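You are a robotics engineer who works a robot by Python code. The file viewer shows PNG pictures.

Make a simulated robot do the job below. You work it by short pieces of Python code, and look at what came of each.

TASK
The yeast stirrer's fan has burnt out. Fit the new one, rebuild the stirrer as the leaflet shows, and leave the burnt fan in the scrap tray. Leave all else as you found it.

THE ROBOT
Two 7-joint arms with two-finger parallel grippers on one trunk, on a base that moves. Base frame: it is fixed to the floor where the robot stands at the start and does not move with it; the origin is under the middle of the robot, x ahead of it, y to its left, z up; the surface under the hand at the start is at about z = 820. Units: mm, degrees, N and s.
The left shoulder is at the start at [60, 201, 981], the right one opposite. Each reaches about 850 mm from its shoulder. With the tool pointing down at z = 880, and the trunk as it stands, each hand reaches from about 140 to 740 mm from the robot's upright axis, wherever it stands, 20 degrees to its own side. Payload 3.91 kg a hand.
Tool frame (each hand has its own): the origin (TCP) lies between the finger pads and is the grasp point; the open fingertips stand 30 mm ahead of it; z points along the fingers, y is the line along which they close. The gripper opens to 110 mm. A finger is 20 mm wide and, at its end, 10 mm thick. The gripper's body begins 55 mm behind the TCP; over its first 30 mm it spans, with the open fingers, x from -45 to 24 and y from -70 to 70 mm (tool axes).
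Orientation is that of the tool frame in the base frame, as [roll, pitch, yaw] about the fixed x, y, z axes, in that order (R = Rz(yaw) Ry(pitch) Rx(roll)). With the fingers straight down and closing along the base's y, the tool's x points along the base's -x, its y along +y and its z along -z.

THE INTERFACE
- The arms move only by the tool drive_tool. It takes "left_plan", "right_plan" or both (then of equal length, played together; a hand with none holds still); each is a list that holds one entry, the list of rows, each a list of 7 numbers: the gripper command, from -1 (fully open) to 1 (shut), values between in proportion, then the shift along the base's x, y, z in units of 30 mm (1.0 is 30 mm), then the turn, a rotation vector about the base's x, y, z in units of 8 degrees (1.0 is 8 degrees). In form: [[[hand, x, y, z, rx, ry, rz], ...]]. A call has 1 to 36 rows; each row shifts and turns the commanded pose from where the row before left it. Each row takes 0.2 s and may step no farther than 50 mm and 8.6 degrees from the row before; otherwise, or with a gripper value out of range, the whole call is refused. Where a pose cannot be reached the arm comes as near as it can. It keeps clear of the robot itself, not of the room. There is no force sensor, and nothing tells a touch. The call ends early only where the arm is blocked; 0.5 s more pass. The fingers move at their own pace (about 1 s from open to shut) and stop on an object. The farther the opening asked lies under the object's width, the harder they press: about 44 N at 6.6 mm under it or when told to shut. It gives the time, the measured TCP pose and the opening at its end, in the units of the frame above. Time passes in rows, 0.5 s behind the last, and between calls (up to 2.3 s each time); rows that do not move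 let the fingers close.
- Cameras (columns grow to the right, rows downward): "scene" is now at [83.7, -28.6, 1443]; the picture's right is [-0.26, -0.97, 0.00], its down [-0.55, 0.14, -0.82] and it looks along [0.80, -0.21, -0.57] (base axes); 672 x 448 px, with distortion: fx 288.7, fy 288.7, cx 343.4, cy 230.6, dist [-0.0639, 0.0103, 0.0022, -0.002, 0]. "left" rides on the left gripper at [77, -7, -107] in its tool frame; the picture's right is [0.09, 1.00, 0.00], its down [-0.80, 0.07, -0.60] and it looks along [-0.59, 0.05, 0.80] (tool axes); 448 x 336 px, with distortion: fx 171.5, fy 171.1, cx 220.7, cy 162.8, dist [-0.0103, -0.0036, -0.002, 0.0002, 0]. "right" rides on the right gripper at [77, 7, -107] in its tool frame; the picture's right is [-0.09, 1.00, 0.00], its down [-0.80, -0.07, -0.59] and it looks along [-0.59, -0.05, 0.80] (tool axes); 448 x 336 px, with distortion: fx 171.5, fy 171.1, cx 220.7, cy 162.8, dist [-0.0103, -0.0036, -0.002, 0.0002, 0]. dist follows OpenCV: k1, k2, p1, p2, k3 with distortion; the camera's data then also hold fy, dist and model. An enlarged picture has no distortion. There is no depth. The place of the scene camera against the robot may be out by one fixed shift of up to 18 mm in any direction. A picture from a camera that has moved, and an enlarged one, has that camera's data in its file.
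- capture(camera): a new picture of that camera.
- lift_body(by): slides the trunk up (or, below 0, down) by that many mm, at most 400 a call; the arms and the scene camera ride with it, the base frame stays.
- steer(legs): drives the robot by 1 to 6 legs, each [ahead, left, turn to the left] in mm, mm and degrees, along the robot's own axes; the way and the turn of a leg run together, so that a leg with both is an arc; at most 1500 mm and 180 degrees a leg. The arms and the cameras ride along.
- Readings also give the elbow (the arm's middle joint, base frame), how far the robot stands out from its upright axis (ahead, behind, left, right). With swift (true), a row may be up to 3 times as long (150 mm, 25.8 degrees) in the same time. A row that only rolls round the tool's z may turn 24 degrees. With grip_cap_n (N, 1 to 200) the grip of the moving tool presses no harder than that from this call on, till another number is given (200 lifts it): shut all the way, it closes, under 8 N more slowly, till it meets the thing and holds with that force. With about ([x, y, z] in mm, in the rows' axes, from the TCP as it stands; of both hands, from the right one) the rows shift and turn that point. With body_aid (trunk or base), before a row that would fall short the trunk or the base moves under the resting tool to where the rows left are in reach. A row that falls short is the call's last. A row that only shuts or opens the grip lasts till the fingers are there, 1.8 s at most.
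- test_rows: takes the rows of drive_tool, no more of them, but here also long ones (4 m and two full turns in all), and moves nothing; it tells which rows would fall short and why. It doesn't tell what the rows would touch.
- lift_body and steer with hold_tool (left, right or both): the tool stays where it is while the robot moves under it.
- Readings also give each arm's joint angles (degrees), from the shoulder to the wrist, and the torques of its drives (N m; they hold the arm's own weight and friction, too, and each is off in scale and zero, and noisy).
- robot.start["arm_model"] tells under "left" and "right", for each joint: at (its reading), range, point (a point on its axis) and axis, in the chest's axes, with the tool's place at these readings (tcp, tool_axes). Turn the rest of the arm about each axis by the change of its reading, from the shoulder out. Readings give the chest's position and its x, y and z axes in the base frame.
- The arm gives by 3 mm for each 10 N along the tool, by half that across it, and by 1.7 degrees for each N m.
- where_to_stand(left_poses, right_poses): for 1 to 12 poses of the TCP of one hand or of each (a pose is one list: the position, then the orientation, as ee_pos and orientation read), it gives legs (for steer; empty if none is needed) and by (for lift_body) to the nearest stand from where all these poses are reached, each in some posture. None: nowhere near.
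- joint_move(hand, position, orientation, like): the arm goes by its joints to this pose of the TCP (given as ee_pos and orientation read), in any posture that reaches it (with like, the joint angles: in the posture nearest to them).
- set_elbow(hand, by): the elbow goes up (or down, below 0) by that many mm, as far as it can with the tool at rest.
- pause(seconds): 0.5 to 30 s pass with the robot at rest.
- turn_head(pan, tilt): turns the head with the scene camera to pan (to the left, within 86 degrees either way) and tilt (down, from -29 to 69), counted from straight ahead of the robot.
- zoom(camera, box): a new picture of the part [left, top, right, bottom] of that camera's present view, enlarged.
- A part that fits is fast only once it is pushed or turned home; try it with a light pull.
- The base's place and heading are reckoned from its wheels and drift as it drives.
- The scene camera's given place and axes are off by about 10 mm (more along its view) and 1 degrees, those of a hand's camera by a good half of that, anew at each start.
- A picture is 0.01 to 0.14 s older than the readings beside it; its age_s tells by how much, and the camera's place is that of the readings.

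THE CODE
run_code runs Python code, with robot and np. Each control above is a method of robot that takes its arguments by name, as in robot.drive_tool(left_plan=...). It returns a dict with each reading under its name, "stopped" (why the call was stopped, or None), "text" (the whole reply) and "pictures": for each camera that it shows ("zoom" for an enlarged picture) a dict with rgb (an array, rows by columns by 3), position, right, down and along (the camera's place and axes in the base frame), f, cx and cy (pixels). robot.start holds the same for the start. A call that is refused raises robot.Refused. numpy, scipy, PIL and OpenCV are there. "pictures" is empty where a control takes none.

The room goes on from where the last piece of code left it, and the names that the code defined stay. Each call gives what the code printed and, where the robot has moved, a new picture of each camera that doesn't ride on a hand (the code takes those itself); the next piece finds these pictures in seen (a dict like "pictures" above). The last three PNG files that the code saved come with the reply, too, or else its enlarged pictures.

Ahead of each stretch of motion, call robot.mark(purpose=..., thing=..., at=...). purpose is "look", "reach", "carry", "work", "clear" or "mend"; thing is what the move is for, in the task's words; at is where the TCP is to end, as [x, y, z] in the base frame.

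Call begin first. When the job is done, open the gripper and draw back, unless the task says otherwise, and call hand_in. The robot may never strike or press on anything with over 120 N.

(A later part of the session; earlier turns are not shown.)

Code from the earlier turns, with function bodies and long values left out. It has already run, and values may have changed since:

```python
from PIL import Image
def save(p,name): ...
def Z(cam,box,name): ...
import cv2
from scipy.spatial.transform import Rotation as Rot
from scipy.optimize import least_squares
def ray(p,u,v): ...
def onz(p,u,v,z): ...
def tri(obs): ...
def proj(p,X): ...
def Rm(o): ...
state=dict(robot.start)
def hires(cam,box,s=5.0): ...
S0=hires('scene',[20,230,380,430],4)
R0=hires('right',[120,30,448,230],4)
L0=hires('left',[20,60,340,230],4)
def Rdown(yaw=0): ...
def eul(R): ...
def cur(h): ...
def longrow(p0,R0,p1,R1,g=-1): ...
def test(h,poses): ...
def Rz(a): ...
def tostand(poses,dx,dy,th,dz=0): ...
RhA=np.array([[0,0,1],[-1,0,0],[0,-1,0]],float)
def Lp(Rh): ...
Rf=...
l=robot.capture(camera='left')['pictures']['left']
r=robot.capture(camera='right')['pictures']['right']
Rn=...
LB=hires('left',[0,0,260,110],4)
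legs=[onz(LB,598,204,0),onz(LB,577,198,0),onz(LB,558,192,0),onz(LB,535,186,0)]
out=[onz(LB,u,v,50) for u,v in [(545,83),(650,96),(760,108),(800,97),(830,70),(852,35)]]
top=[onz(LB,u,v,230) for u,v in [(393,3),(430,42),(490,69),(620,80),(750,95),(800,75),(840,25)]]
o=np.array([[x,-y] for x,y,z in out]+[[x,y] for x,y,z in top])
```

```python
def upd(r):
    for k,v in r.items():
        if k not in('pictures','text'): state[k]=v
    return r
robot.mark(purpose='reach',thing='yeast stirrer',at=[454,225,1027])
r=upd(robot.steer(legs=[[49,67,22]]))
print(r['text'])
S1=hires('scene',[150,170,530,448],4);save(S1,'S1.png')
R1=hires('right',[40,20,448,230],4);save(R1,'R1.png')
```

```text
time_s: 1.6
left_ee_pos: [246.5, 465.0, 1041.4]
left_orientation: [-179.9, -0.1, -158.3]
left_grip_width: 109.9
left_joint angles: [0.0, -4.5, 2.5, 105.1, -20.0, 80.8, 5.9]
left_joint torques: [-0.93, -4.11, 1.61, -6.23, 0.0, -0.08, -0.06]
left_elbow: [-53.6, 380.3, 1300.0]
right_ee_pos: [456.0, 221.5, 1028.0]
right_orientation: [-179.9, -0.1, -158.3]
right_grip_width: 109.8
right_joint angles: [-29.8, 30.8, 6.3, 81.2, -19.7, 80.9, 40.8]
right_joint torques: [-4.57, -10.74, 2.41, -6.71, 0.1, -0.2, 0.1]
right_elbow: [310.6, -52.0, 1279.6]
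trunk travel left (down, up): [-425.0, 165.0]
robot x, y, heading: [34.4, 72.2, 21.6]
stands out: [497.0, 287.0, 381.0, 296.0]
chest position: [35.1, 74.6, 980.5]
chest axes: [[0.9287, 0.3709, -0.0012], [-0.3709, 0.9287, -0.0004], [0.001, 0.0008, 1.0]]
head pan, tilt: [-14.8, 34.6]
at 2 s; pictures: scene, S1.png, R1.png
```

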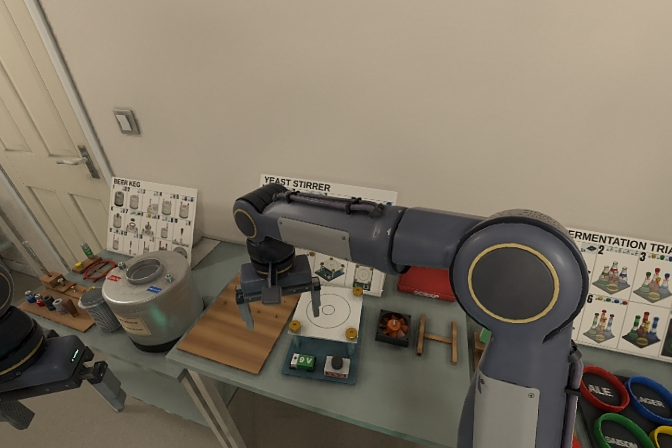

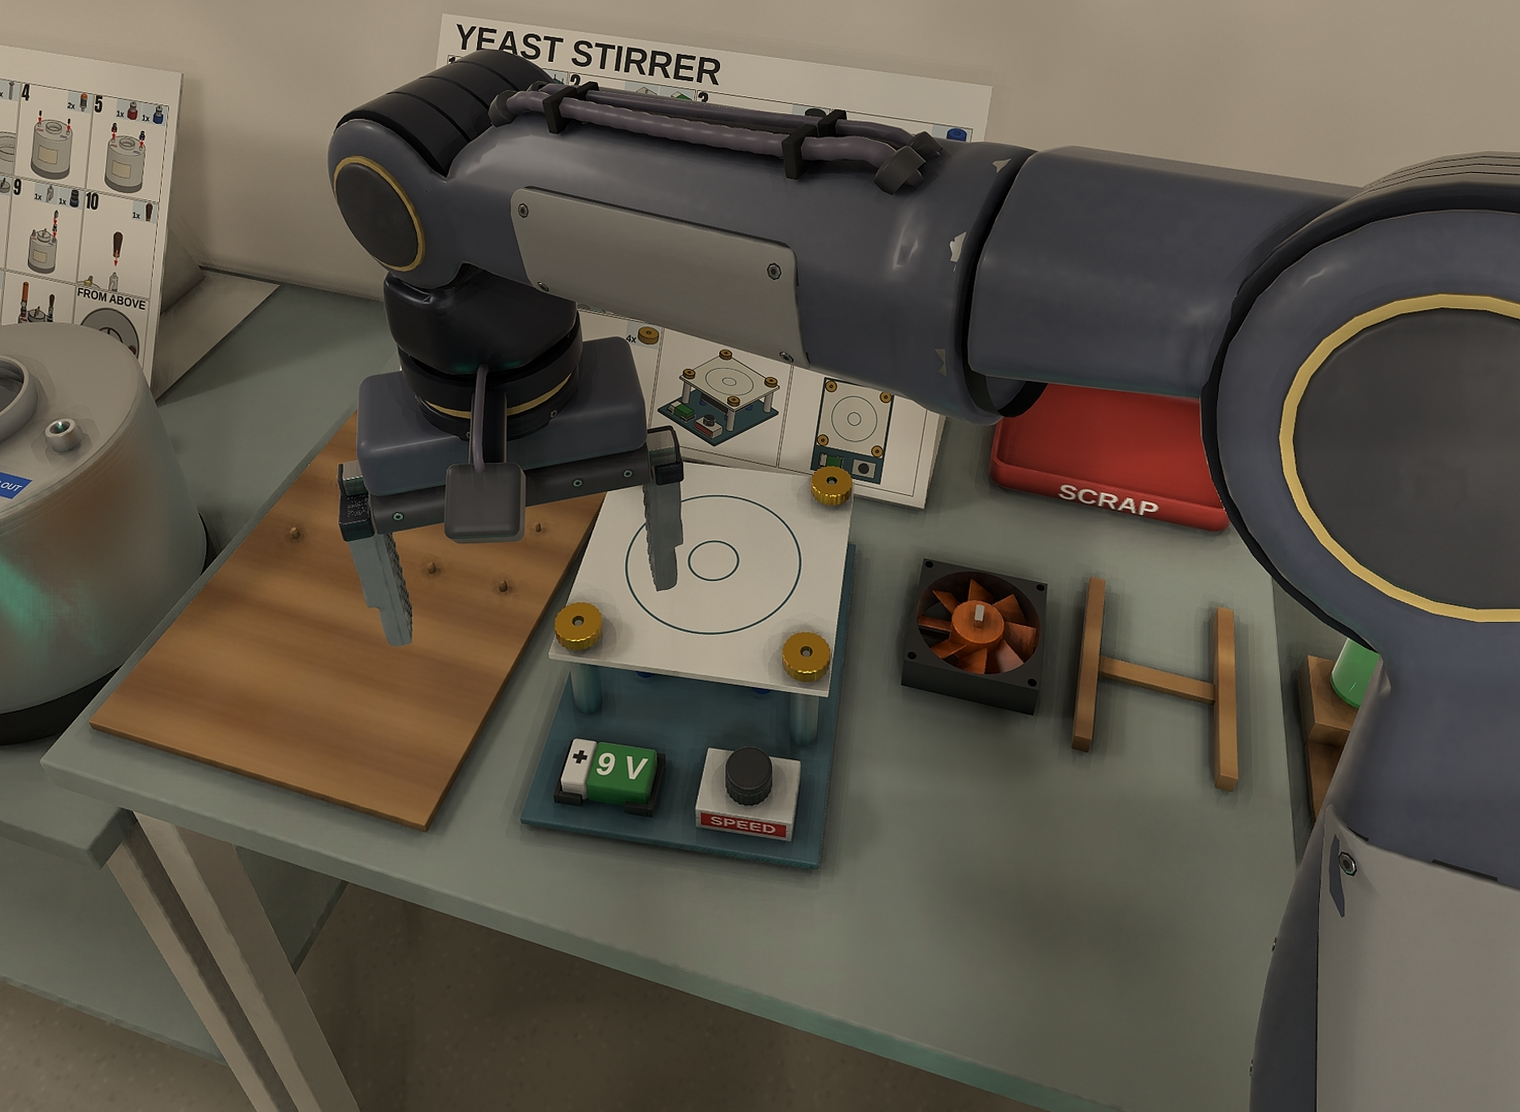

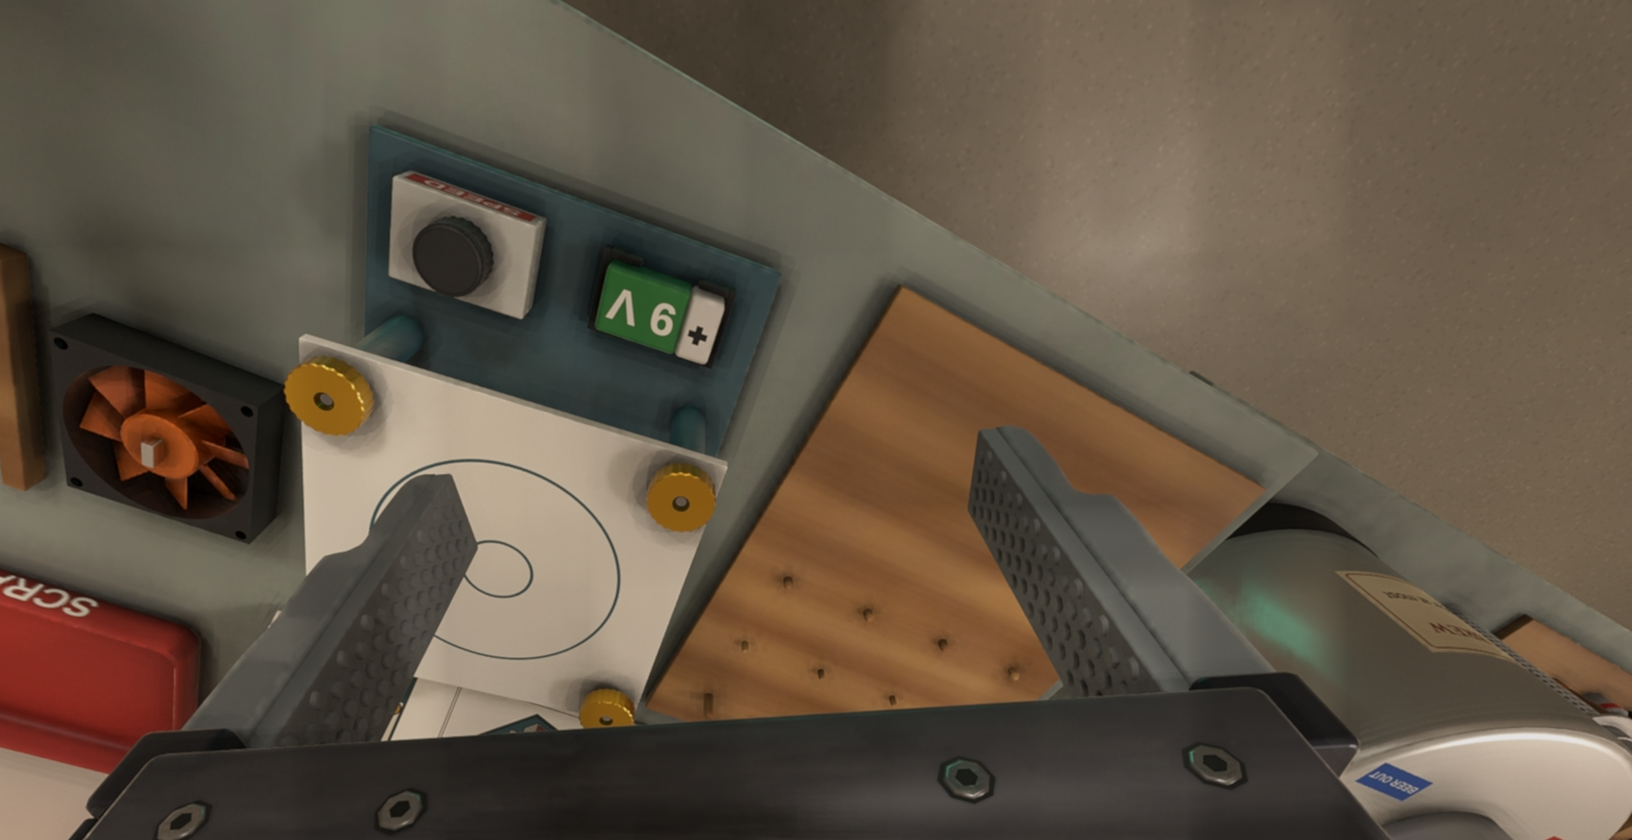

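```python
from PIL import ImageDraw
V=dict(S0=S0,R0=R0,L0=L0,S1=S1,R1=R1)
for k in V: V[k]['stand']=int(k[1])
obs={
'nFL':dict(S0=(581,469),R0=(1071,440),S1=(577,621),R1=(681,503)),
'nFR':dict(S0=(842,422),S1=(806,651),R1=(324,401)),
'nBL':dict(S0=(639,284),R1=(606,720)),
'pFL':dict(S0=(554,514),R0=(1101,389),S1=(549,656),R1=(727,464),L0=(679,483)),
'pFR':dict(S0=(874,459),S1=(828,692),R1=(299,339)),
'bFL':dict(S0=(556,695),R0=(1060,181),S1=(520,820),R1=(780,274),L0=(706,315)),
'bFR':dict(S0=(897,626),R0=(641,204),S1=(819,864),R1=(371,128),L0=(379,278)),
'plus':dict(S0=(616,609),R0=(991,273),S1=(580,758),R1=(698,335),L0=(648,376)),
'fFL':dict(S0=(971,395),R0=(531,491),S1=(911,656),R1=(247,411)),
'fFR':dict(S0=(1091,383),R0=(385,485),S1=(1032,682),R1=(61,343),L0=(205,455)),
'fBR':dict(S0=(1092,295),R0=(380,595),S1=(1042,587),R1=(75,482)),
'fBL':dict(R0=(510,599),S1=(929,564),R1=(241,535)),
'key':dict(S0=(1033,333),R0=(452,554),S1=(979,610),R1=(147,455)),
'wFR':dict(S0=(440,748),R0=(1204,139),S1=(424,825),R1=(904,288),L0=(806,303)),
'wFL':dict(S1=(90,722),R1=(1267,490)),
}
def crops(items,name,h=16,s=4,cols=10):
    n=len(items);rows=(n+cols-1)//cols;c=2*h*s
    im=Image.new('RGB',(cols*(c+4),rows*(c+4)),'white')
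    for i,(lab,p,(u,v)) in enumerate(items):
        M=np.array([[s,0,c/2-s*u],[0,s,c/2-s*v]],float)
        t=Image.fromarray(cv2.warpAffine(p['rgb'],M,(c,c),flags=cv2.INTER_CUBIC));d=ImageDraw.Draw(t)
        for a,b in((-12,-4),(4,12)):
            d.line([c/2+a,c/2,c/2+b,c/2],fill='magenta');d.line([c/2,c/2+a,c/2,c/2+b],fill='magenta')
        d.text((2,2),lab,fill='cyan');im.paste(t,((i%cols)*(c+4),(i//cols)*(c+4)))
    im.save(name)
crops([(n+' '+k,V[k],uv) for n,o in obs.items() for k,uv in o.items()],'a.png')
tob={'sA':dict(R1=(182,821),S1=(628,473),L0=(243,569)),'sB':dict(R1=(400,809),S1=(578,483),L0=(503,585)),'sC':dict(R1=(966,778),L0=(1099,622)),'sD':dict(R1=(1214,764),S1=(399,516)),
't+-':dict(R1=(451,475),L0=(527,254)),'t--':dict(R1=(478,541),L0=(539,330)),'t++':dict(R1=(979,432),L0=(1064,300)),'t-+':dict(R1=(968,508),L0=(1039,373))}
crops([(n+' '+k,V[k],uv) for n,o in tob.items() for k,uv in o.items()],'b.png',h=30,s=3,cols=7)
```

```text
at 2 s; pictures: a.png, b.png
```

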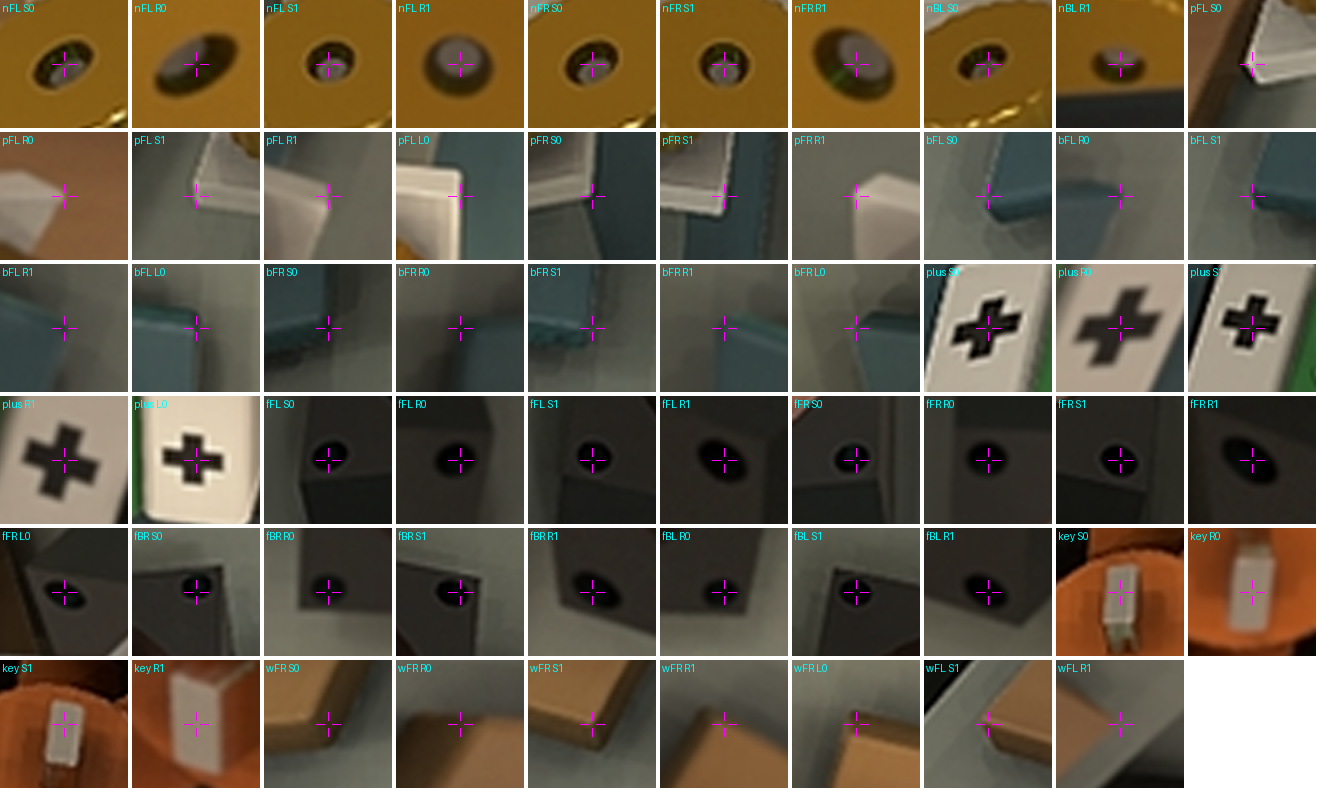

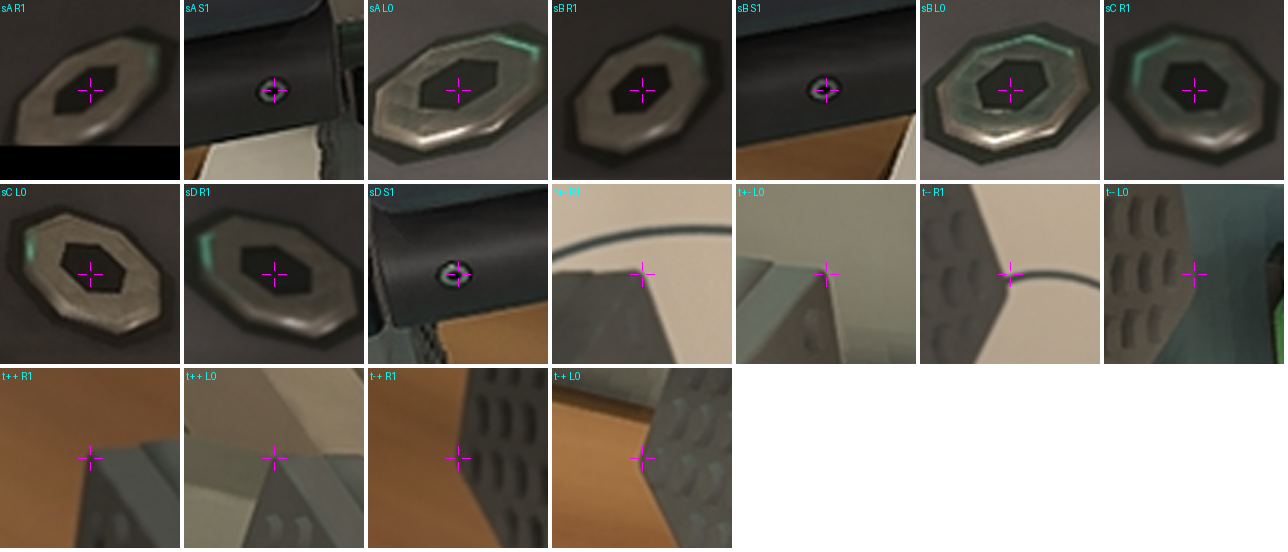

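```python
obs['nFL'].update(S0=(581,468.8),R0=(1071,440.2),S1=(577.7,620.5),R1=(680.6,503.5))
obs['nFR'].update(S0=(842,421.6),S1=(806,650.8),R1=(323.4,401))
obs['nBL'].update(S0=(637.7,283.5),R1=(605.5,720.3))
obs['plus'].update(S0=(615.6,609),R0=(990.7,272.6),S1=(579.6,756.4),R1=(697.2,335.3),L0=(647.1,375.8))
obs['fFL'].update(S0=(971.5,394.2),R0=(530.2,491),S1=(911.4,655.2),R1=(246.6,411.2))
obs['fFR'].update(S0=(1089.8,383),R0=(385,484.5),S1=(1031.8,682),R1=(60.3,343.2),L0=(205,455.7))
obs['fBR'].update(S0=(1092.2,293.8),R0=(380,594.7),S1=(1040.2,586.8),R1=(76,481.5))
obs['fBL'].update(R0=(509,599.3),S1=(928.8,563.5),R1=(240.5,534.8))
obs['key'].update(S0=(1033,333.5),R0=(452,554.5),S1=(979,612),R1=(147,454.5))
tob['sA'].update(R1=(180.5,820.5),S1=(627.5,473),L0=(243,566.8));tob['sB'].update(R1=(399.5,809),S1=(577,483),L0=(503.5,583));tob['sC'].update(R1=(966,776.8),L0=(1100,620));tob['sD'].update(R1=(1213.3,763.3),S1=(398,516))
tob['t--'].update(R1=(478,543),L0=(539,335))
def camR(p): 
    M=np.stack([p['right'],p['down'],p['along']],1).astype(float);u,_,vt=np.linalg.svd(M);return u@vt
MOUNT={}
for c,p in (('right',R0),('left',L0)):
    Rt=Rm(p['ori']);MOUNT[c]=(Rt.T@(p['position']-p['tcp']),Rt.T@camR(p));print(c,MOUNT[c][0],np.round(MOUNT[c][1],4).tolist())
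def rv(v): return Rot.from_rotvec(v,degrees=True).as_matrix()
loose={'pFL':2,'pFR':2,'bFL':2.5,'bFR':2.5,'wFR':2.5,'wFL':2.5}
CAMS=['scene','left','right']
def BA(extra=None,verbose=True):
    names=list(obs);vn=list(V)
    X0=[]
    for n in names:
        o=obs[n]
        X0.append(PT[n] if n in PT else (tri([(V[k],*uv) for k,uv in o.items()])[0] if len(o)>1 else onz(V[list(o)[0]],*list(o.values())[0],880)))
    x0=np.concatenate([np.concatenate([CAL[c] for c in CAMS]),np.zeros(3),[24,-52,45,25,9,0,30],np.zeros(6*len(vn)),np.ravel(X0)])
    def unpack(x):
        cal={c:x[6*i:6*i+6] for i,c in enumerate(CAMS)}
        return cal,x[18:21],x[21:28],dict(zip(vn,x[28:28+6*len(vn)].reshape(-1,6))),dict(zip(names,x[28+6*len(vn):].reshape(-1,3)))
    def res(x,rep=False):
        cal,dr,g,nu,P=unpack(x);out=[];pose={}
        for k in vn:
            p=V[k];R=camR(p);t=np.array(p['position'],float);e=cal[p['cam']]
            t=t+R@e[:3]+nu[k][:3];R=rv(nu[k][3:])@R@rv(e[3:])
            if p['stand']==0: t=Rz(dr[2])@t+[dr[0],dr[1],0];R=Rz(dr[2])@R
            pose[k]=(t,R);out+=list(nu[k]/np.array([.4,.4,.4,.08,.08,.08]))
        def pr(p,t,R,X):
            c=R.T@(X-t);return np.array([c[0]/c[2]*p['f']+p['cx'],c[1]/c[2]*p['f']+p['cy']])
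        for n in names:
            for k,uv in obs[n].items():
                e=pr(V[k],*pose[k],P[n])-uv;out+=list(e/loose.get(n,0.8))
                if rep and np.abs(e).max()>2: print(n,k,e)
        sx,sz,sa,sb,ta,td,tz=g
        for n,o in tob.items():
            for k,uv in o.items():
                p=V[k];h=p['cam'] if p['cam']!='scene' else 'right'
                w=p.get('w',109.8)
                T={'sA':[sx,-sa,sz],'sB':[sx,-sb,sz],'sC':[sx,sb,sz],'sD':[sx,sa,sz]}.get(n)
                if T is None: T=[ta*(1 if n[1]=='+' else -1),(w/2+td)*(1 if n[2]=='+' else -1),tz]
                T=np.array(T)
                if p['cam']=='scene': e=pr(p,*pose[k],p['rtcp']+Rm(p['rori'])@T)-uv
                else:
                    mt,mR=MOUNT[h];c=cal[h];e=pr(p,mt+mR@c[:3],mR@rv(c[3:]),T)-uv
                out+=list(e/(2.0 if n[0]=='t' else 1.5))
                if rep and np.abs(e).max()>2: print(n,k,e)
        out+=list(cal['scene']/np.array([10,10,14,1,1,1]))+list(cal['left']/np.array([4,4,6,.6,.6,.6]))+list(cal['right']/np.array([4,4,6,.6,.6,.6]))
        out+=list(dr/np.array([4,4,.6]))+[td/.3,(tz-30)/.7,(ta-9)/2]
        for grp in (['nFL','nFR','nBL','nBR'],['pFL','pFR','pBL','pBR'],['fFL','fFR','fBR','fBL'],['bFL','bFR'],['wFR','wFL']):
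            zs=np.array([P[n][2] for n in grp if n in P]);out+=list((zs-zs.mean())/.2)
        if extra: out+=list(extra(P))
        return np.array(out)
    s=least_squares(res,x0,loss='soft_l1',f_scale=2)
    cal,dr,g,nu,P=unpack(s.x);res(s.x,verbose)
    cov=np.linalg.pinv(s.jac.T@s.jac);sd=unpack(np.sqrt(np.diag(cov)))
    CAL.update(cal);PT.update(P);NU.update(nu);NU['drift']=dr
    if verbose:
        print('cost',s.cost,len(s.fun)-len(x0))
        for c in CAMS: print(c,np.round(cal[c],2).tolist(),np.round(sd[0][c],2).tolist())
        print('drift',dr,'g',g)
        for n in names: print(n,P[n],sd[4][n])
        for k in vn: print(k,np.round(nu[k],2).tolist())
CAL={c:np.zeros(6) for c in CAMS};PT={};NU={}
S1['rtcp']=R1['tcp'];S1['rori']=R1['ori']
BA()
```

```text
right [  77.9    6.8 -107.8] [[-0.0887, -0.8012, -0.5918], [0.9961, -0.071, -0.0531], [0.0005, -0.5942, 0.8043]]
left [  79.4   -6.9 -107.1] [[0.0888, -0.8002, -0.5931], [0.996, 0.0714, 0.0528], [0.0001, -0.5954, 0.8034]]
pFL S1 [-0.5 -2. ]
pFR S0 [-1.3 -4.6]
bFL S0 [0.2 2.4]
bFR S0 [-0.3 -2.1]
wFR S0 [-3.3 -0. ]
t-- R1 [-0.3  2.3]
cost 17.46707561354765 118
scene [3.1, 4.4, -2.8, 0.28, 0.66, -0.19] [1.5, 2.7, 2.22, 0.27, 0.16, 0.12]
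left [1.48, 3.91, 12.17, 0.55, -0.15, -0.19] [0.2, 0.72, 1.04, 0.23, 0.11, 0.1]
right [2.56, -1.66, 9.17, 0.04, -0.17, 0.06] [0.24, 0.75, 1.05, 0.25, 0.12, 0.09]
drift [ 0.7 -0.5  0. ] g [ 22.4 -62.3  45.9  25.2   9.1   0.1  29.8]
nFL [517.6 225.1 902. ] [1.1 0.6 1.5]
nFR [513.2  96.9 902. ] [1.  0.7 1.5]
nBL [645.8 220.5 902. ] [1.9 0.8 1.5]
pFL [504.2 239.6 888. ] [1.2 0.8 1.6]
pFR [499.   83.4 887.9] [1.2 0.9 1.6]
bFL [445.2 245.4 823.7] [1.3 0.9 1.9]
bFR [439.5  81.6 823.6] [1.2 0.9 1.9]
plus [472.9 217.5 843.4] [1.1 0.6 1.6]
fFL [562.   35.8 841.8] [1.4 0.9 1.7]
fFR [551.9 -35.2 841.8] [1.3 1.2 1.7]
fBR [623.1 -45.6 841.8] [1.7 1.3 1.7]
fBL [633.3  25.5 841.8] [1.8 1.1 1.7]
key [592.2  -4.7 849.7] [1.5 1.1 1.7]
wFR [435.6 296.2 821.9] [1.4 1.1 2.1]
wFL [472.4 514.1 821.9] [2.  2.3 2.1]
S0 [-0.01, -0.04, 0.05, -0.03, -0.0, 0.01]
R0 [0.01, 0.05, -0.25, -0.01, 0.03, -0.01]
L0 [0.01, -0.01, 0.03, -0.01, -0.01, -0.0]
S1 [-0.01, 0.04, -0.05, 0.03, 0.01, -0.01]
R1 [-0.07, 0.01, 0.16, -0.03, -0.01, 0.01]
at 2 s; pictures: none, as the robot has not moved
```

```python
p=hires('scene',[100,170,212,262],6);save(p,'a.png')
p=hires('scene',[280,295,392,385],6);save(p,'b.png')
def corr(p):
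    q=dict(p);R=camR(p);e=CAL[p['cam']]
    t=np.array(p['position'],float)+R@e[:3];R=R@rv(e[3:])
    if p.get('stand',1)==0:
        dr=NU['drift'];t=Rz(dr[2])@t+[dr[0],dr[1],0];R=Rz(dr[2])@R
    q.update(position=t,right=R[:,0],down=R[:,1],along=R[:,2]);return q
def onplane(p,u,v,P0,n):
    o,d=ray(p,u,v);return o+d*((np.array(P0)-o)@n)/(d@n)
c=corr(S1);Rt=Rm(R1['ori']);t=R1['tcp']
for u,v in [(357,445),(363,490),(646,405),(646,445),(372,535),(650,485),(340,500),(682,470),(445,470),(526,470),(445,535),(524,530)]:
    for xx in (22,):
        print((u,v),Rt.T@(onplane(c,u,v,t+Rt@[xx,0,0],Rt[:,0])-t))
for u,v in [(445,475),(526,470),(447,538),(522,535)]:
    print('cam',Rt.T@(onplane(c,u,v,t+Rt@[90,0,0],Rt[:,0])-t))
c=corr(R1)
print('nut rim',[np.linalg.norm(onz(c,u,v,902)-PT['nFL']) for u,v in [(647,500),(715,505),(681,532)]])
print('tray',[onz(corr(S1),u,v,838) for u,v in [(993,462),(1226,513),(1003,420)]],onz(corr(S1),1100,513,817))
print('rest',[onz(corr(S1),u,v,830) for u,v in [(1098,579),(1081,738),(1225,609),(1226,778)]])
```

```text
(357, 445) [  22.    53.8 -102.9]
(363, 490) [ 22.   55.9 -79.4]
(646, 405) [ 22.  -56.  -97.8]
(646, 445) [ 22.  -54.8 -76.1]
(372, 535) [ 22.   57.1 -54.2]
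(650, 485) [ 22.  -55.3 -52.8]
(340, 500) [ 22.   65.  -76.4]
(682, 470) [ 22.  -69.2 -58. ]
(445, 470) [ 22.   24.6 -82.2]
(526, 470) [ 22.   -6.  -74.3]
(445, 535) [ 22.   29.9 -46.4]
(524, 530) [ 22.   -1.4 -40.5]
cam [  90.    17.6 -144.9]
cam [  90.    -7.3 -140.7]
cam [  90.    21.1 -116.7]
cam [  90.    -2.7 -111.3]
nut rim [np.float64(12.662899495984997), np.float64(13.09764920095204), np.float64(12.736310509043818)]
tray [array([736.3, -21. , 838. ]), array([ 706.7, -179.5,  838. ]), array([781.9, -30.4, 838. ])] [716.  -98.4 817. ]
rest [array([644.6, -86.7, 830. ]), array([526.8, -63.5, 830. ]), array([ 630.1, -165.2,  830. ]), array([ 511.7, -141.9,  830. ])]
at 2 s; pictures: a.png, b.png
```

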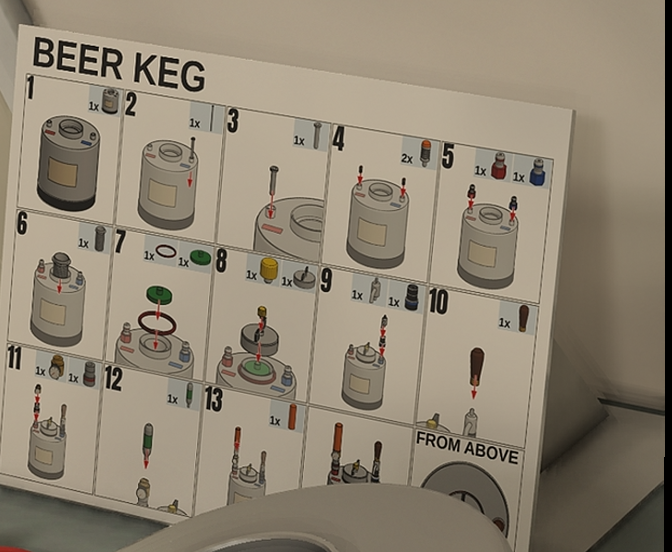

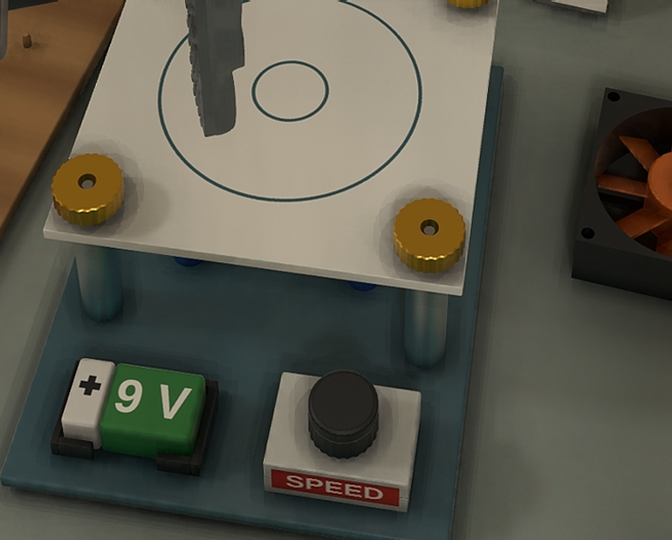

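```python
from scipy.spatial.transform import Slerp
GR={'left':-1.0,'right':-1.0}
def gw(w): return float(np.clip(1-w/55.,-1,1))
def path_rows(h,wps,v=32,w=6.5,start=None,g0=None):
    """wps: (pos,R,grip[,speed]); straight legs, rows of at most v mm and w degrees"""
    p,R=start if start is not None else cur(h);g=GR[h] if g0 is None else g0;rows=[]
    for wp in wps:
        q=p if wp[0] is None else np.array(wp[0],float);Q=R if wp[1] is None else wp[1];g1=g if wp[2] is None else wp[2]
        sp=wp[3] if len(wp)>3 else v
        d=q-p;a=Rot.from_matrix(Q@R.T).as_rotvec(degrees=True)
        n=max(1,int(np.ceil(max(np.linalg.norm(d)/sp,np.linalg.norm(a)/w)-1e-6)))
        for i in range(n): rows.append([float(g1)]+[float(x) for x in d/n/30]+[float(x) for x in a/n/8])
        p,R,g=q,Q,g1
    return rows
def show(h):
    print(h,'pos',state[h+'_ee_pos'],'ori',state[h+'_orientation'],'w',state[h+'_grip_width'],'q',state[h+'_joint angles'],'tau',state[h+'_joint torques'],'stopped',state.get('stopped'))
def run(plans,**kw):
    n=max(len(r) for r in plans.values())
    for h,r in plans.items():
        while len(r)<n: r.append([r[-1][0],0,0,0,0,0,0])
    for i in range(0,n,36):
        r=upd(robot.drive_tool(**{h+'_plan':[rr[i:i+36]] for h,rr in plans.items()},**kw))
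        for h,rr in plans.items(): GR[h]=rr[i:i+36][-1][0]
        if r['stopped']: print('STOPPED',r['text']);break
    for h in plans: show(h)
    return r
def go(h,wps,v=32,w=6.5,start=None,**kw): return run({h:path_rows(h,wps,v,w,start)},**kw)
robot.mark(purpose='reach',thing='front left nut of the yeast stirrer',at=[517.6,225.1,921])
r=go('right',[([517.6,225.1,955],Rdown(-2),gw(50))],v=25)
print(r['text'])
R2=hires('right',[60,40,400,230],4);R2['stand']=1;save(R2,'R2.png')
for n in PT: print(n,proj(corr(R2),PT[n])[0])
```

```text
right pos [516.0, 225.4, 957.1] ori [-179.8, 0.2, 177.8] w 50.1 q [-26.6, 39.5, -0.9, 78.4, -18.6, 71.9, 57.1] tau [-5.26, -13.72, 2.24, -6.51, 0.04, -0.06, 0.02] stopped None
time_s: 3.5
left_ee_pos: [247.2, 466.9, 1042.0]
left_orientation: [-179.9, -0.1, -158.3]
left_grip_width: 109.9
left_joint angles: [0.0, -4.4, 2.4, 105.1, -20.1, 80.8, 5.9]
left_joint torques: [-1.48, -4.4, 1.94, -5.95, 0.06, -0.02, -0.01]
left_elbow: [-48.1, 381.8, 1297.9]
right_ee_pos: [516.0, 225.4, 957.1]
right_orientation: [-179.8, 0.2, 177.8]
right_grip_width: 50.1
right_joint angles: [-26.6, 39.5, -0.9, 78.4, -18.6, 71.9, 57.1]
right_joint torques: [-5.26, -13.72, 2.24, -6.51, 0.04, -0.06, 0.02]
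right_elbow: [343.0, -18.4, 1257.3]
right joints allow a turn about the tool's z of: [160.0, -250.0]
trunk travel left (down, up): [-425.0, 165.0]
robot x, y, heading: [34.4, 72.1, 21.5]
stands out: [554.0, 287.0, 381.0, 294.0]
chest position: [35.3, 74.8, 980.5]
chest axes: [[0.9289, 0.3702, -0.0015], [-0.3702, 0.9289, -0.0006], [0.0012, 0.0011, 1.0]]
head pan, tilt: [-14.8, 34.6]
nFL [638.9 364.9]
nFR [138.3 406.8]
nBL [673.2 693. ]
pFL [690.2 283.5]
pFR [ 91.1 338.6]
bFL [680.3 -15.2]
bFR [106.1  51.3]
plus [591.9 125.3]
fFL [154.5 458.2]
fFR [-38.  455.5]
fBR [ 56.9 592.9]
fBL [221.9 595. ]
key [ 89.1 542.9]
wFR [872.1 -92. ]
wFL [1698.   -49.1]
at 4 s; pictures: scene, R2.png
```

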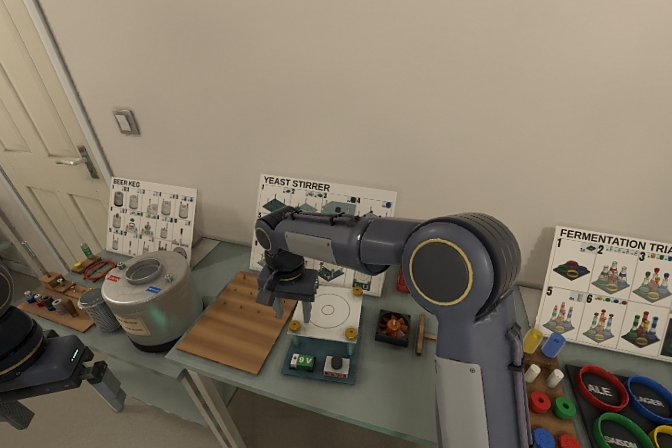

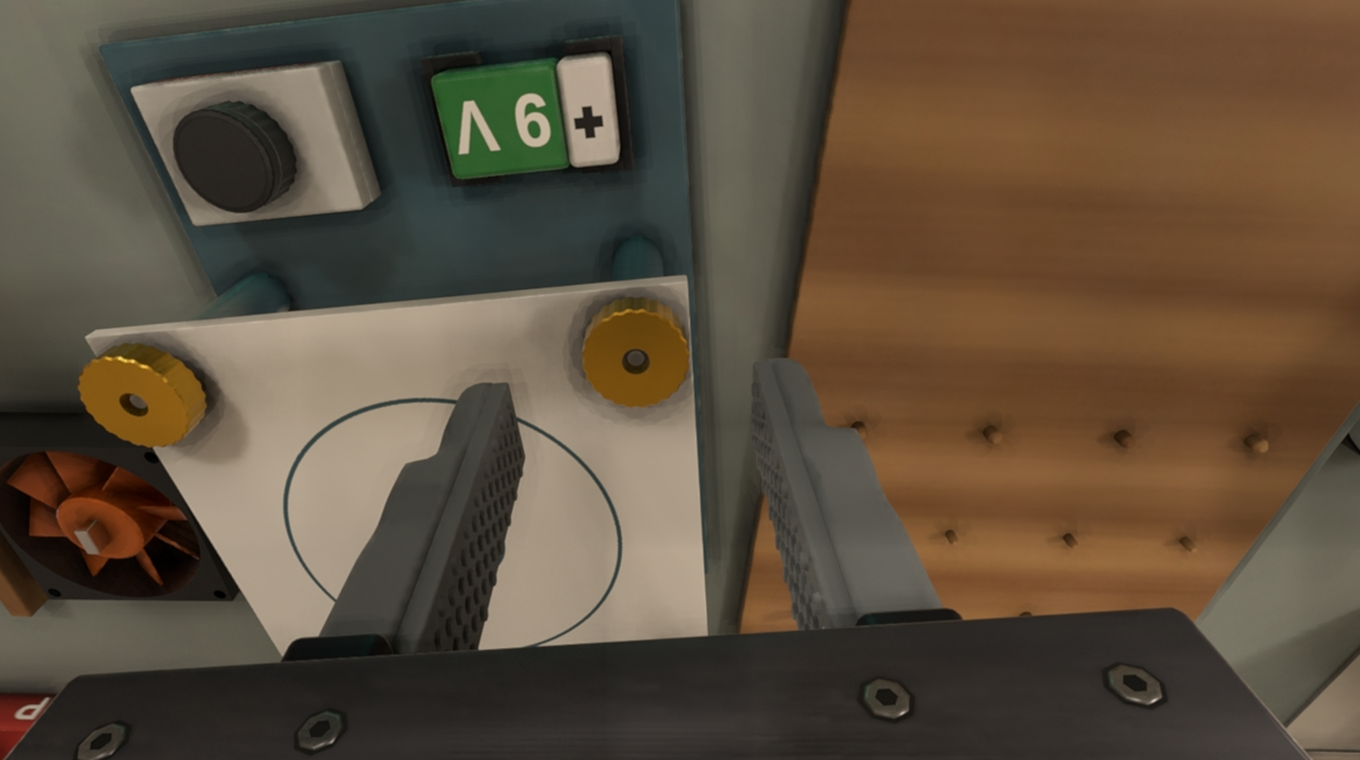

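```python
r=robot.capture(camera='right');print(r.keys(),r['text'])
for p in (R0,R1,R2):
    Rt=Rm(p['ori']);print(np.round(Rt.T@(p['position']-p['tcp']),2).tolist(),np.round(Rot.from_matrix((Rt.T@camR(p))@MOUNT['right'][1].T).as_rotvec(degrees=True),2).tolist(),p['position'])
print(r['pictures']['right']['position'])
l=robot.capture(camera='left')['pictures']['left'];Rt=Rm(state['left_orientation']);print(Rt.T@(l['position']-state['left_ee_pos']))
V['R2']=R2
new=dict(nFL=(635.5,361),nFR=(133.5,404.5),pFL=(688,280),pFR=(85,337),bFR=(100,47),plus=(588.5,122),fFL=(151,457),fBR=(54,593),fBL=(219,594),key=(86,541))
for n,uv in new.items(): obs[n]['R2']=uv
for n,uv in {'sA':(102,741),'sB':(320,731),'sC':(887,698),'sD':(1135,685),'t+-':(509,384),'t--':(525,459),'t++':(755,362)}.items(): tob[n]['R2']=uv
crops([(n,R2,o['R2']) for n,o in list(obs.items())+list(tob.items()) if 'R2' in o],'a.png',h=20,s=4,cols=8)
```

```text
dict_keys(['stopped', 'text', 'taken', 'pictures']) taken
[77.9, 6.79, -107.79] [0.0, 0.0, 0.0] [ 367.1  -11.8 1135.2]
[77.24, 7.12, -106.58] [-0.05, -0.02, 0.01] [ 381.7  199.8 1134.7]
[77.11, 5.46, -106.29] [-0.11, -0.0, -0.11] [ 438.8  234.2 1063.1]
[ 438.8  234.2 1063.1]
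[  79.1   -5.9 -106.5]
at 4 s; pictures: a.png
```

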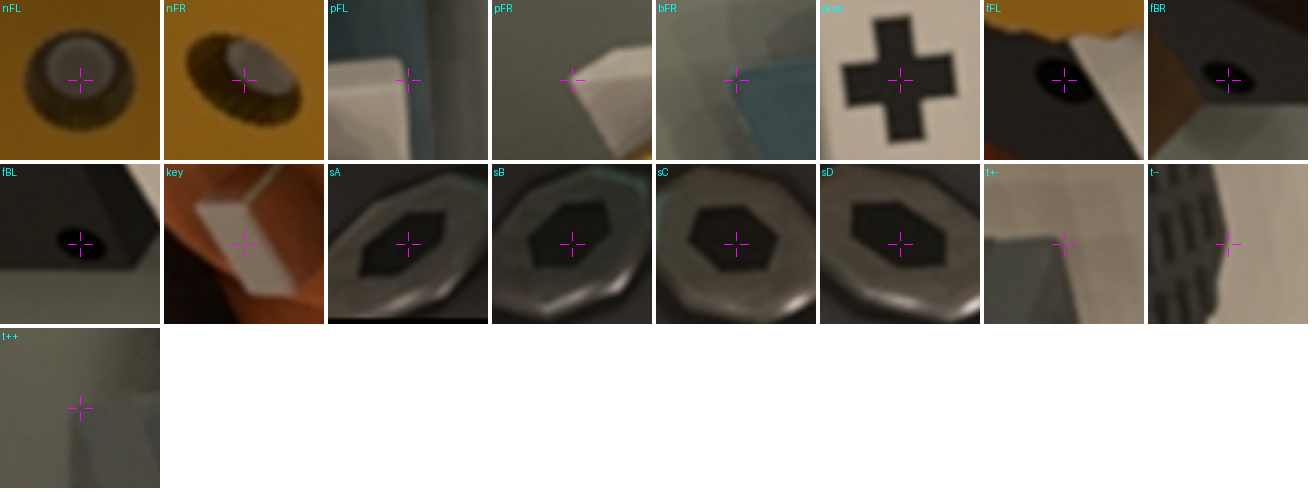

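```python
obs['pFL']['R2']=(687,281.5);obs['plus']['R2']=(588.3,121.7);obs['key']['R2']=(86.3,542);obs['nFL']['R2']=(635.3,361);obs['nFR']['R2']=(133.3,404.5)
tob['sA']['R2']=(100.6,741);tob['sB']['R2']=(319.2,729);tob['sC']['R2']=(886.2,696.6);tob['sD']['R2']=(1134.6,682.7);tob['t+-']['R2']=(508.5,382.5);tob['t++']['R2']=(753,361)
MOUNT['right']=(np.array([77.3,6.8,-107.0]),MOUNT['right'][1]);MOUNT['left']=(np.array([77.3,-6.8,-107.0]),MOUNT['left'][1])
def tcp_of(p,h=None):
    h=h or p['cam'];mt,mR=MOUNT[h];Rt=camR(p)@mR.T
    return np.array(p['position'])-Rt@mt,Rt
for k in ('R0','R1','R2','L0'):
    t,Rt=tcp_of(V[k]);print(k,t,eul(Rt),V[k]['tcp'],V[k]['ori'])
Lrest=[tcp_of(l,'left')[0]];print(Lrest)
BA()
```

```text
R0 [ 444.4  -18.4 1028.2] [179.9   0.  180. ] [ 445.   -18.4 1027.4] [ 179.9    0.  -180. ]
R1 [ 455.9  221.9 1027.6] [-180.    -0.1 -158.3] [ 456.   221.5 1028. ] [-179.9   -0.1 -158.3]
R2 [516.2 224.4 956.4] [-179.9    0.2  177.9] [516.  225.4 957.1] [-179.8    0.2  177.8]
L0 [ 339.8  286.1 1041. ] [180.   -0.1 180. ] [ 341.9  286.2 1040.9] [180.   -0.1 180. ]
[array([ 245.2,  467. , 1041.4])]
pFL S1 [-0.5 -2.3]
pFR S0 [-1.3 -4.8]
bFL S0 [0.2 2.3]
bFR R1 [-1.1 -2.3]
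wFR S0 [-3.3 -0.1]
t-- R1 [-0.5  3.5]
t-- R2 [ 1.1 -2.3]
t++ R2 [-1.2  2.6]
cost 23.086068667423593 152
scene [3.65, 2.39, -3.4, 0.1, 0.6, -0.22] [1.36, 2.1, 1.88, 0.2, 0.14, 0.11]
left [1.58, 2.36, 10.26, 0.51, -0.15, -0.21] [0.19, 0.63, 1.05, 0.19, 0.11, 0.1]
right [2.37, -1.37, 7.56, 0.17, -0.1, 0.08] [0.2, 0.63, 1.06, 0.18, 0.1, 0.07]
drift [ 0.9 -1.3  0.1] g [ 22.6 -62.9  45.9  25.2   9.3   0.4  29.9]
nFL [515.7 224.7 903.5] [0.7 0.4 1.3]
nFR [511.5  96.7 903.5] [0.7 0.6 1.3]
nBL [643.3 220.2 903.5] [1.3 0.6 1.3]
pFL [502.4 239.2 889.6] [0.8 0.5 1.4]
pFR [497.4  83.  889.5] [0.8 0.7 1.4]
bFL [443.2 244.9 825.5] [1.  0.7 1.6]
bFR [437.6  81.4 825.4] [0.9 0.7 1.6]
plus [471.  217.1 845. ] [0.8 0.4 1.4]
fFL [560.2  35.7 843.2] [0.9 0.7 1.4]
fFR [550.2 -35.3 843.2] [0.9 0.9 1.5]
fBR [621.3 -45.4 843.2] [1.2 1.  1.5]
fBL [631.1  25.5 843.2] [1.2 0.9 1.5]
key [590.5  -4.8 850.9] [1.  0.9 1.5]
wFR [433.6 295.6 823.7] [1.  1.  1.9]
wFL [470.2 513.1 823.8] [1.6 2.  1.9]
S0 [-0.01, -0.03, 0.05, -0.04, -0.01, 0.01]
R0 [-0.15, 0.05, -0.31, -0.02, 0.06, 0.02]
L0 [0.17, -0.03, 0.12, -0.01, -0.06, 0.0]
S1 [-0.0, 0.03, -0.05, 0.03, 0.02, -0.01]
R1 [-0.28, -0.08, 0.16, -0.06, 0.01, 0.04]
R2 [0.25, 0.09, -0.0, 0.03, -0.02, -0.02]
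at 4 s; pictures: none, as the robot has not moved
```

```python
def tcp(h):
    return tcp_of(robot.capture(camera=h)['pictures'][h],h)
def cur(h): return tcp(h)
def show(h):
    t,Rt=tcp(h)
    print(h,'cam-tcp',t,np.round(eul(Rt),2).tolist(),'| read',state[h+'_ee_pos'],'w',state[h+'_grip_width'],'q',state[h+'_joint angles'],'tau',state[h+'_joint torques'],'stopped',state.get('stopped'))
def H(cam,box,s=4,name=None):
    p=hires(cam,box,s);p['stand']=1
    if name: save(p,name)
    return p
r=go('right',[([515.7,224.7,922.5],Rdown(-2),gw(42),12)])
print(tcp('left')[0],state['left_ee_pos'])
R3=H('right',[150,90,290,200],6,'a.png')
c=corr(R3);print(proj(c,PT['nFL']))
```

```text
right cam-tcp [516.  225.3 922.4] [179.86, -0.28, 177.91] | read [515.0, 225.5, 921.1] w 42.3 q [-25.4, 41.6, -1.2, 81.5, -18.6, 66.7, 57.3] tau [-5.61, -13.73, 2.35, -5.29, 0.16, -0.18, 0.1] stopped None
[ 245.3  467.  1041.3] [247.3, 466.8, 1042.0]
[[404.8 357.9]]
at 5 s; pictures: scene, a.png
```

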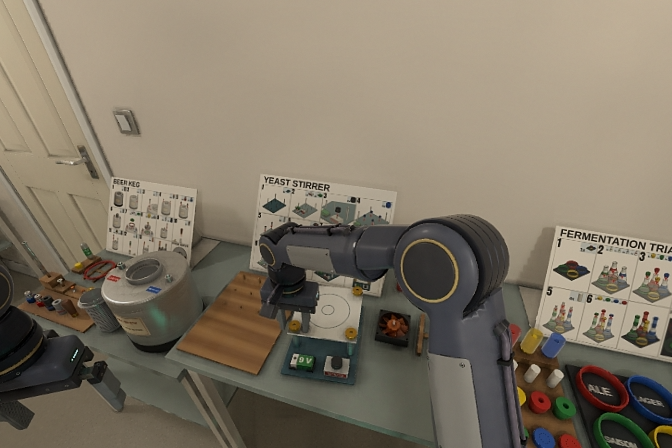

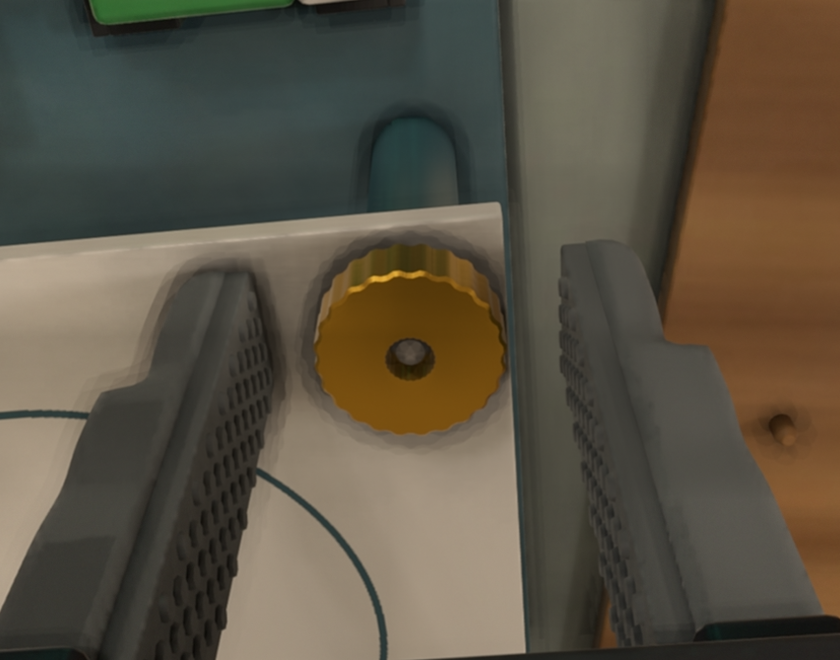

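```python
robot.mark(purpose='work',thing='front left nut',at=[516,225,925.5])
r=run({'right':[[1,0,0,0,0,0,0]]},grip_cap_n=25)
R4=H('right',[150,90,290,200],6,'a.png')
Sa=Z('scene',[270,300,370,385],'s.png')
r=run({'right':[[1,0,0,0.05,0,0,0]]*2})
R5=H('right',[150,90,290,200],6,'b.png')
Sb=Z('scene',[270,300,370,385],'s.png')
Image.fromarray(np.hstack([R4['rgb'],R5['rgb']])).save('a.png')
Image.fromarray(np.hstack([Sa['rgb'],Sb['rgb']])).save('s.png')
```

```text
right cam-tcp [515.7 225.4 922.5] [-179.95, -0.07, 177.89] | read [514.9, 225.6, 921.2] w 24.7 q [-25.7, 41.5, -1.3, 81.6, -18.8, 66.6, 57.5] tau [-5.32, -14.3, 2.39, -5.64, 0.09, 0.08, 0.07] stopped None
right cam-tcp [515.7 225.3 922.5] [-179.93, -0.16, 177.9] | read [514.9, 225.6, 921.2] w 24.7 q [-25.6, 41.6, -1.3, 81.6, -18.8, 66.7, 57.4] tau [-5.34, -16.44, 2.27, -8.1, -0.21, -0.17, 0.02] stopped None
at 7 s; pictures: scene, b.png, a.png, s.png
```

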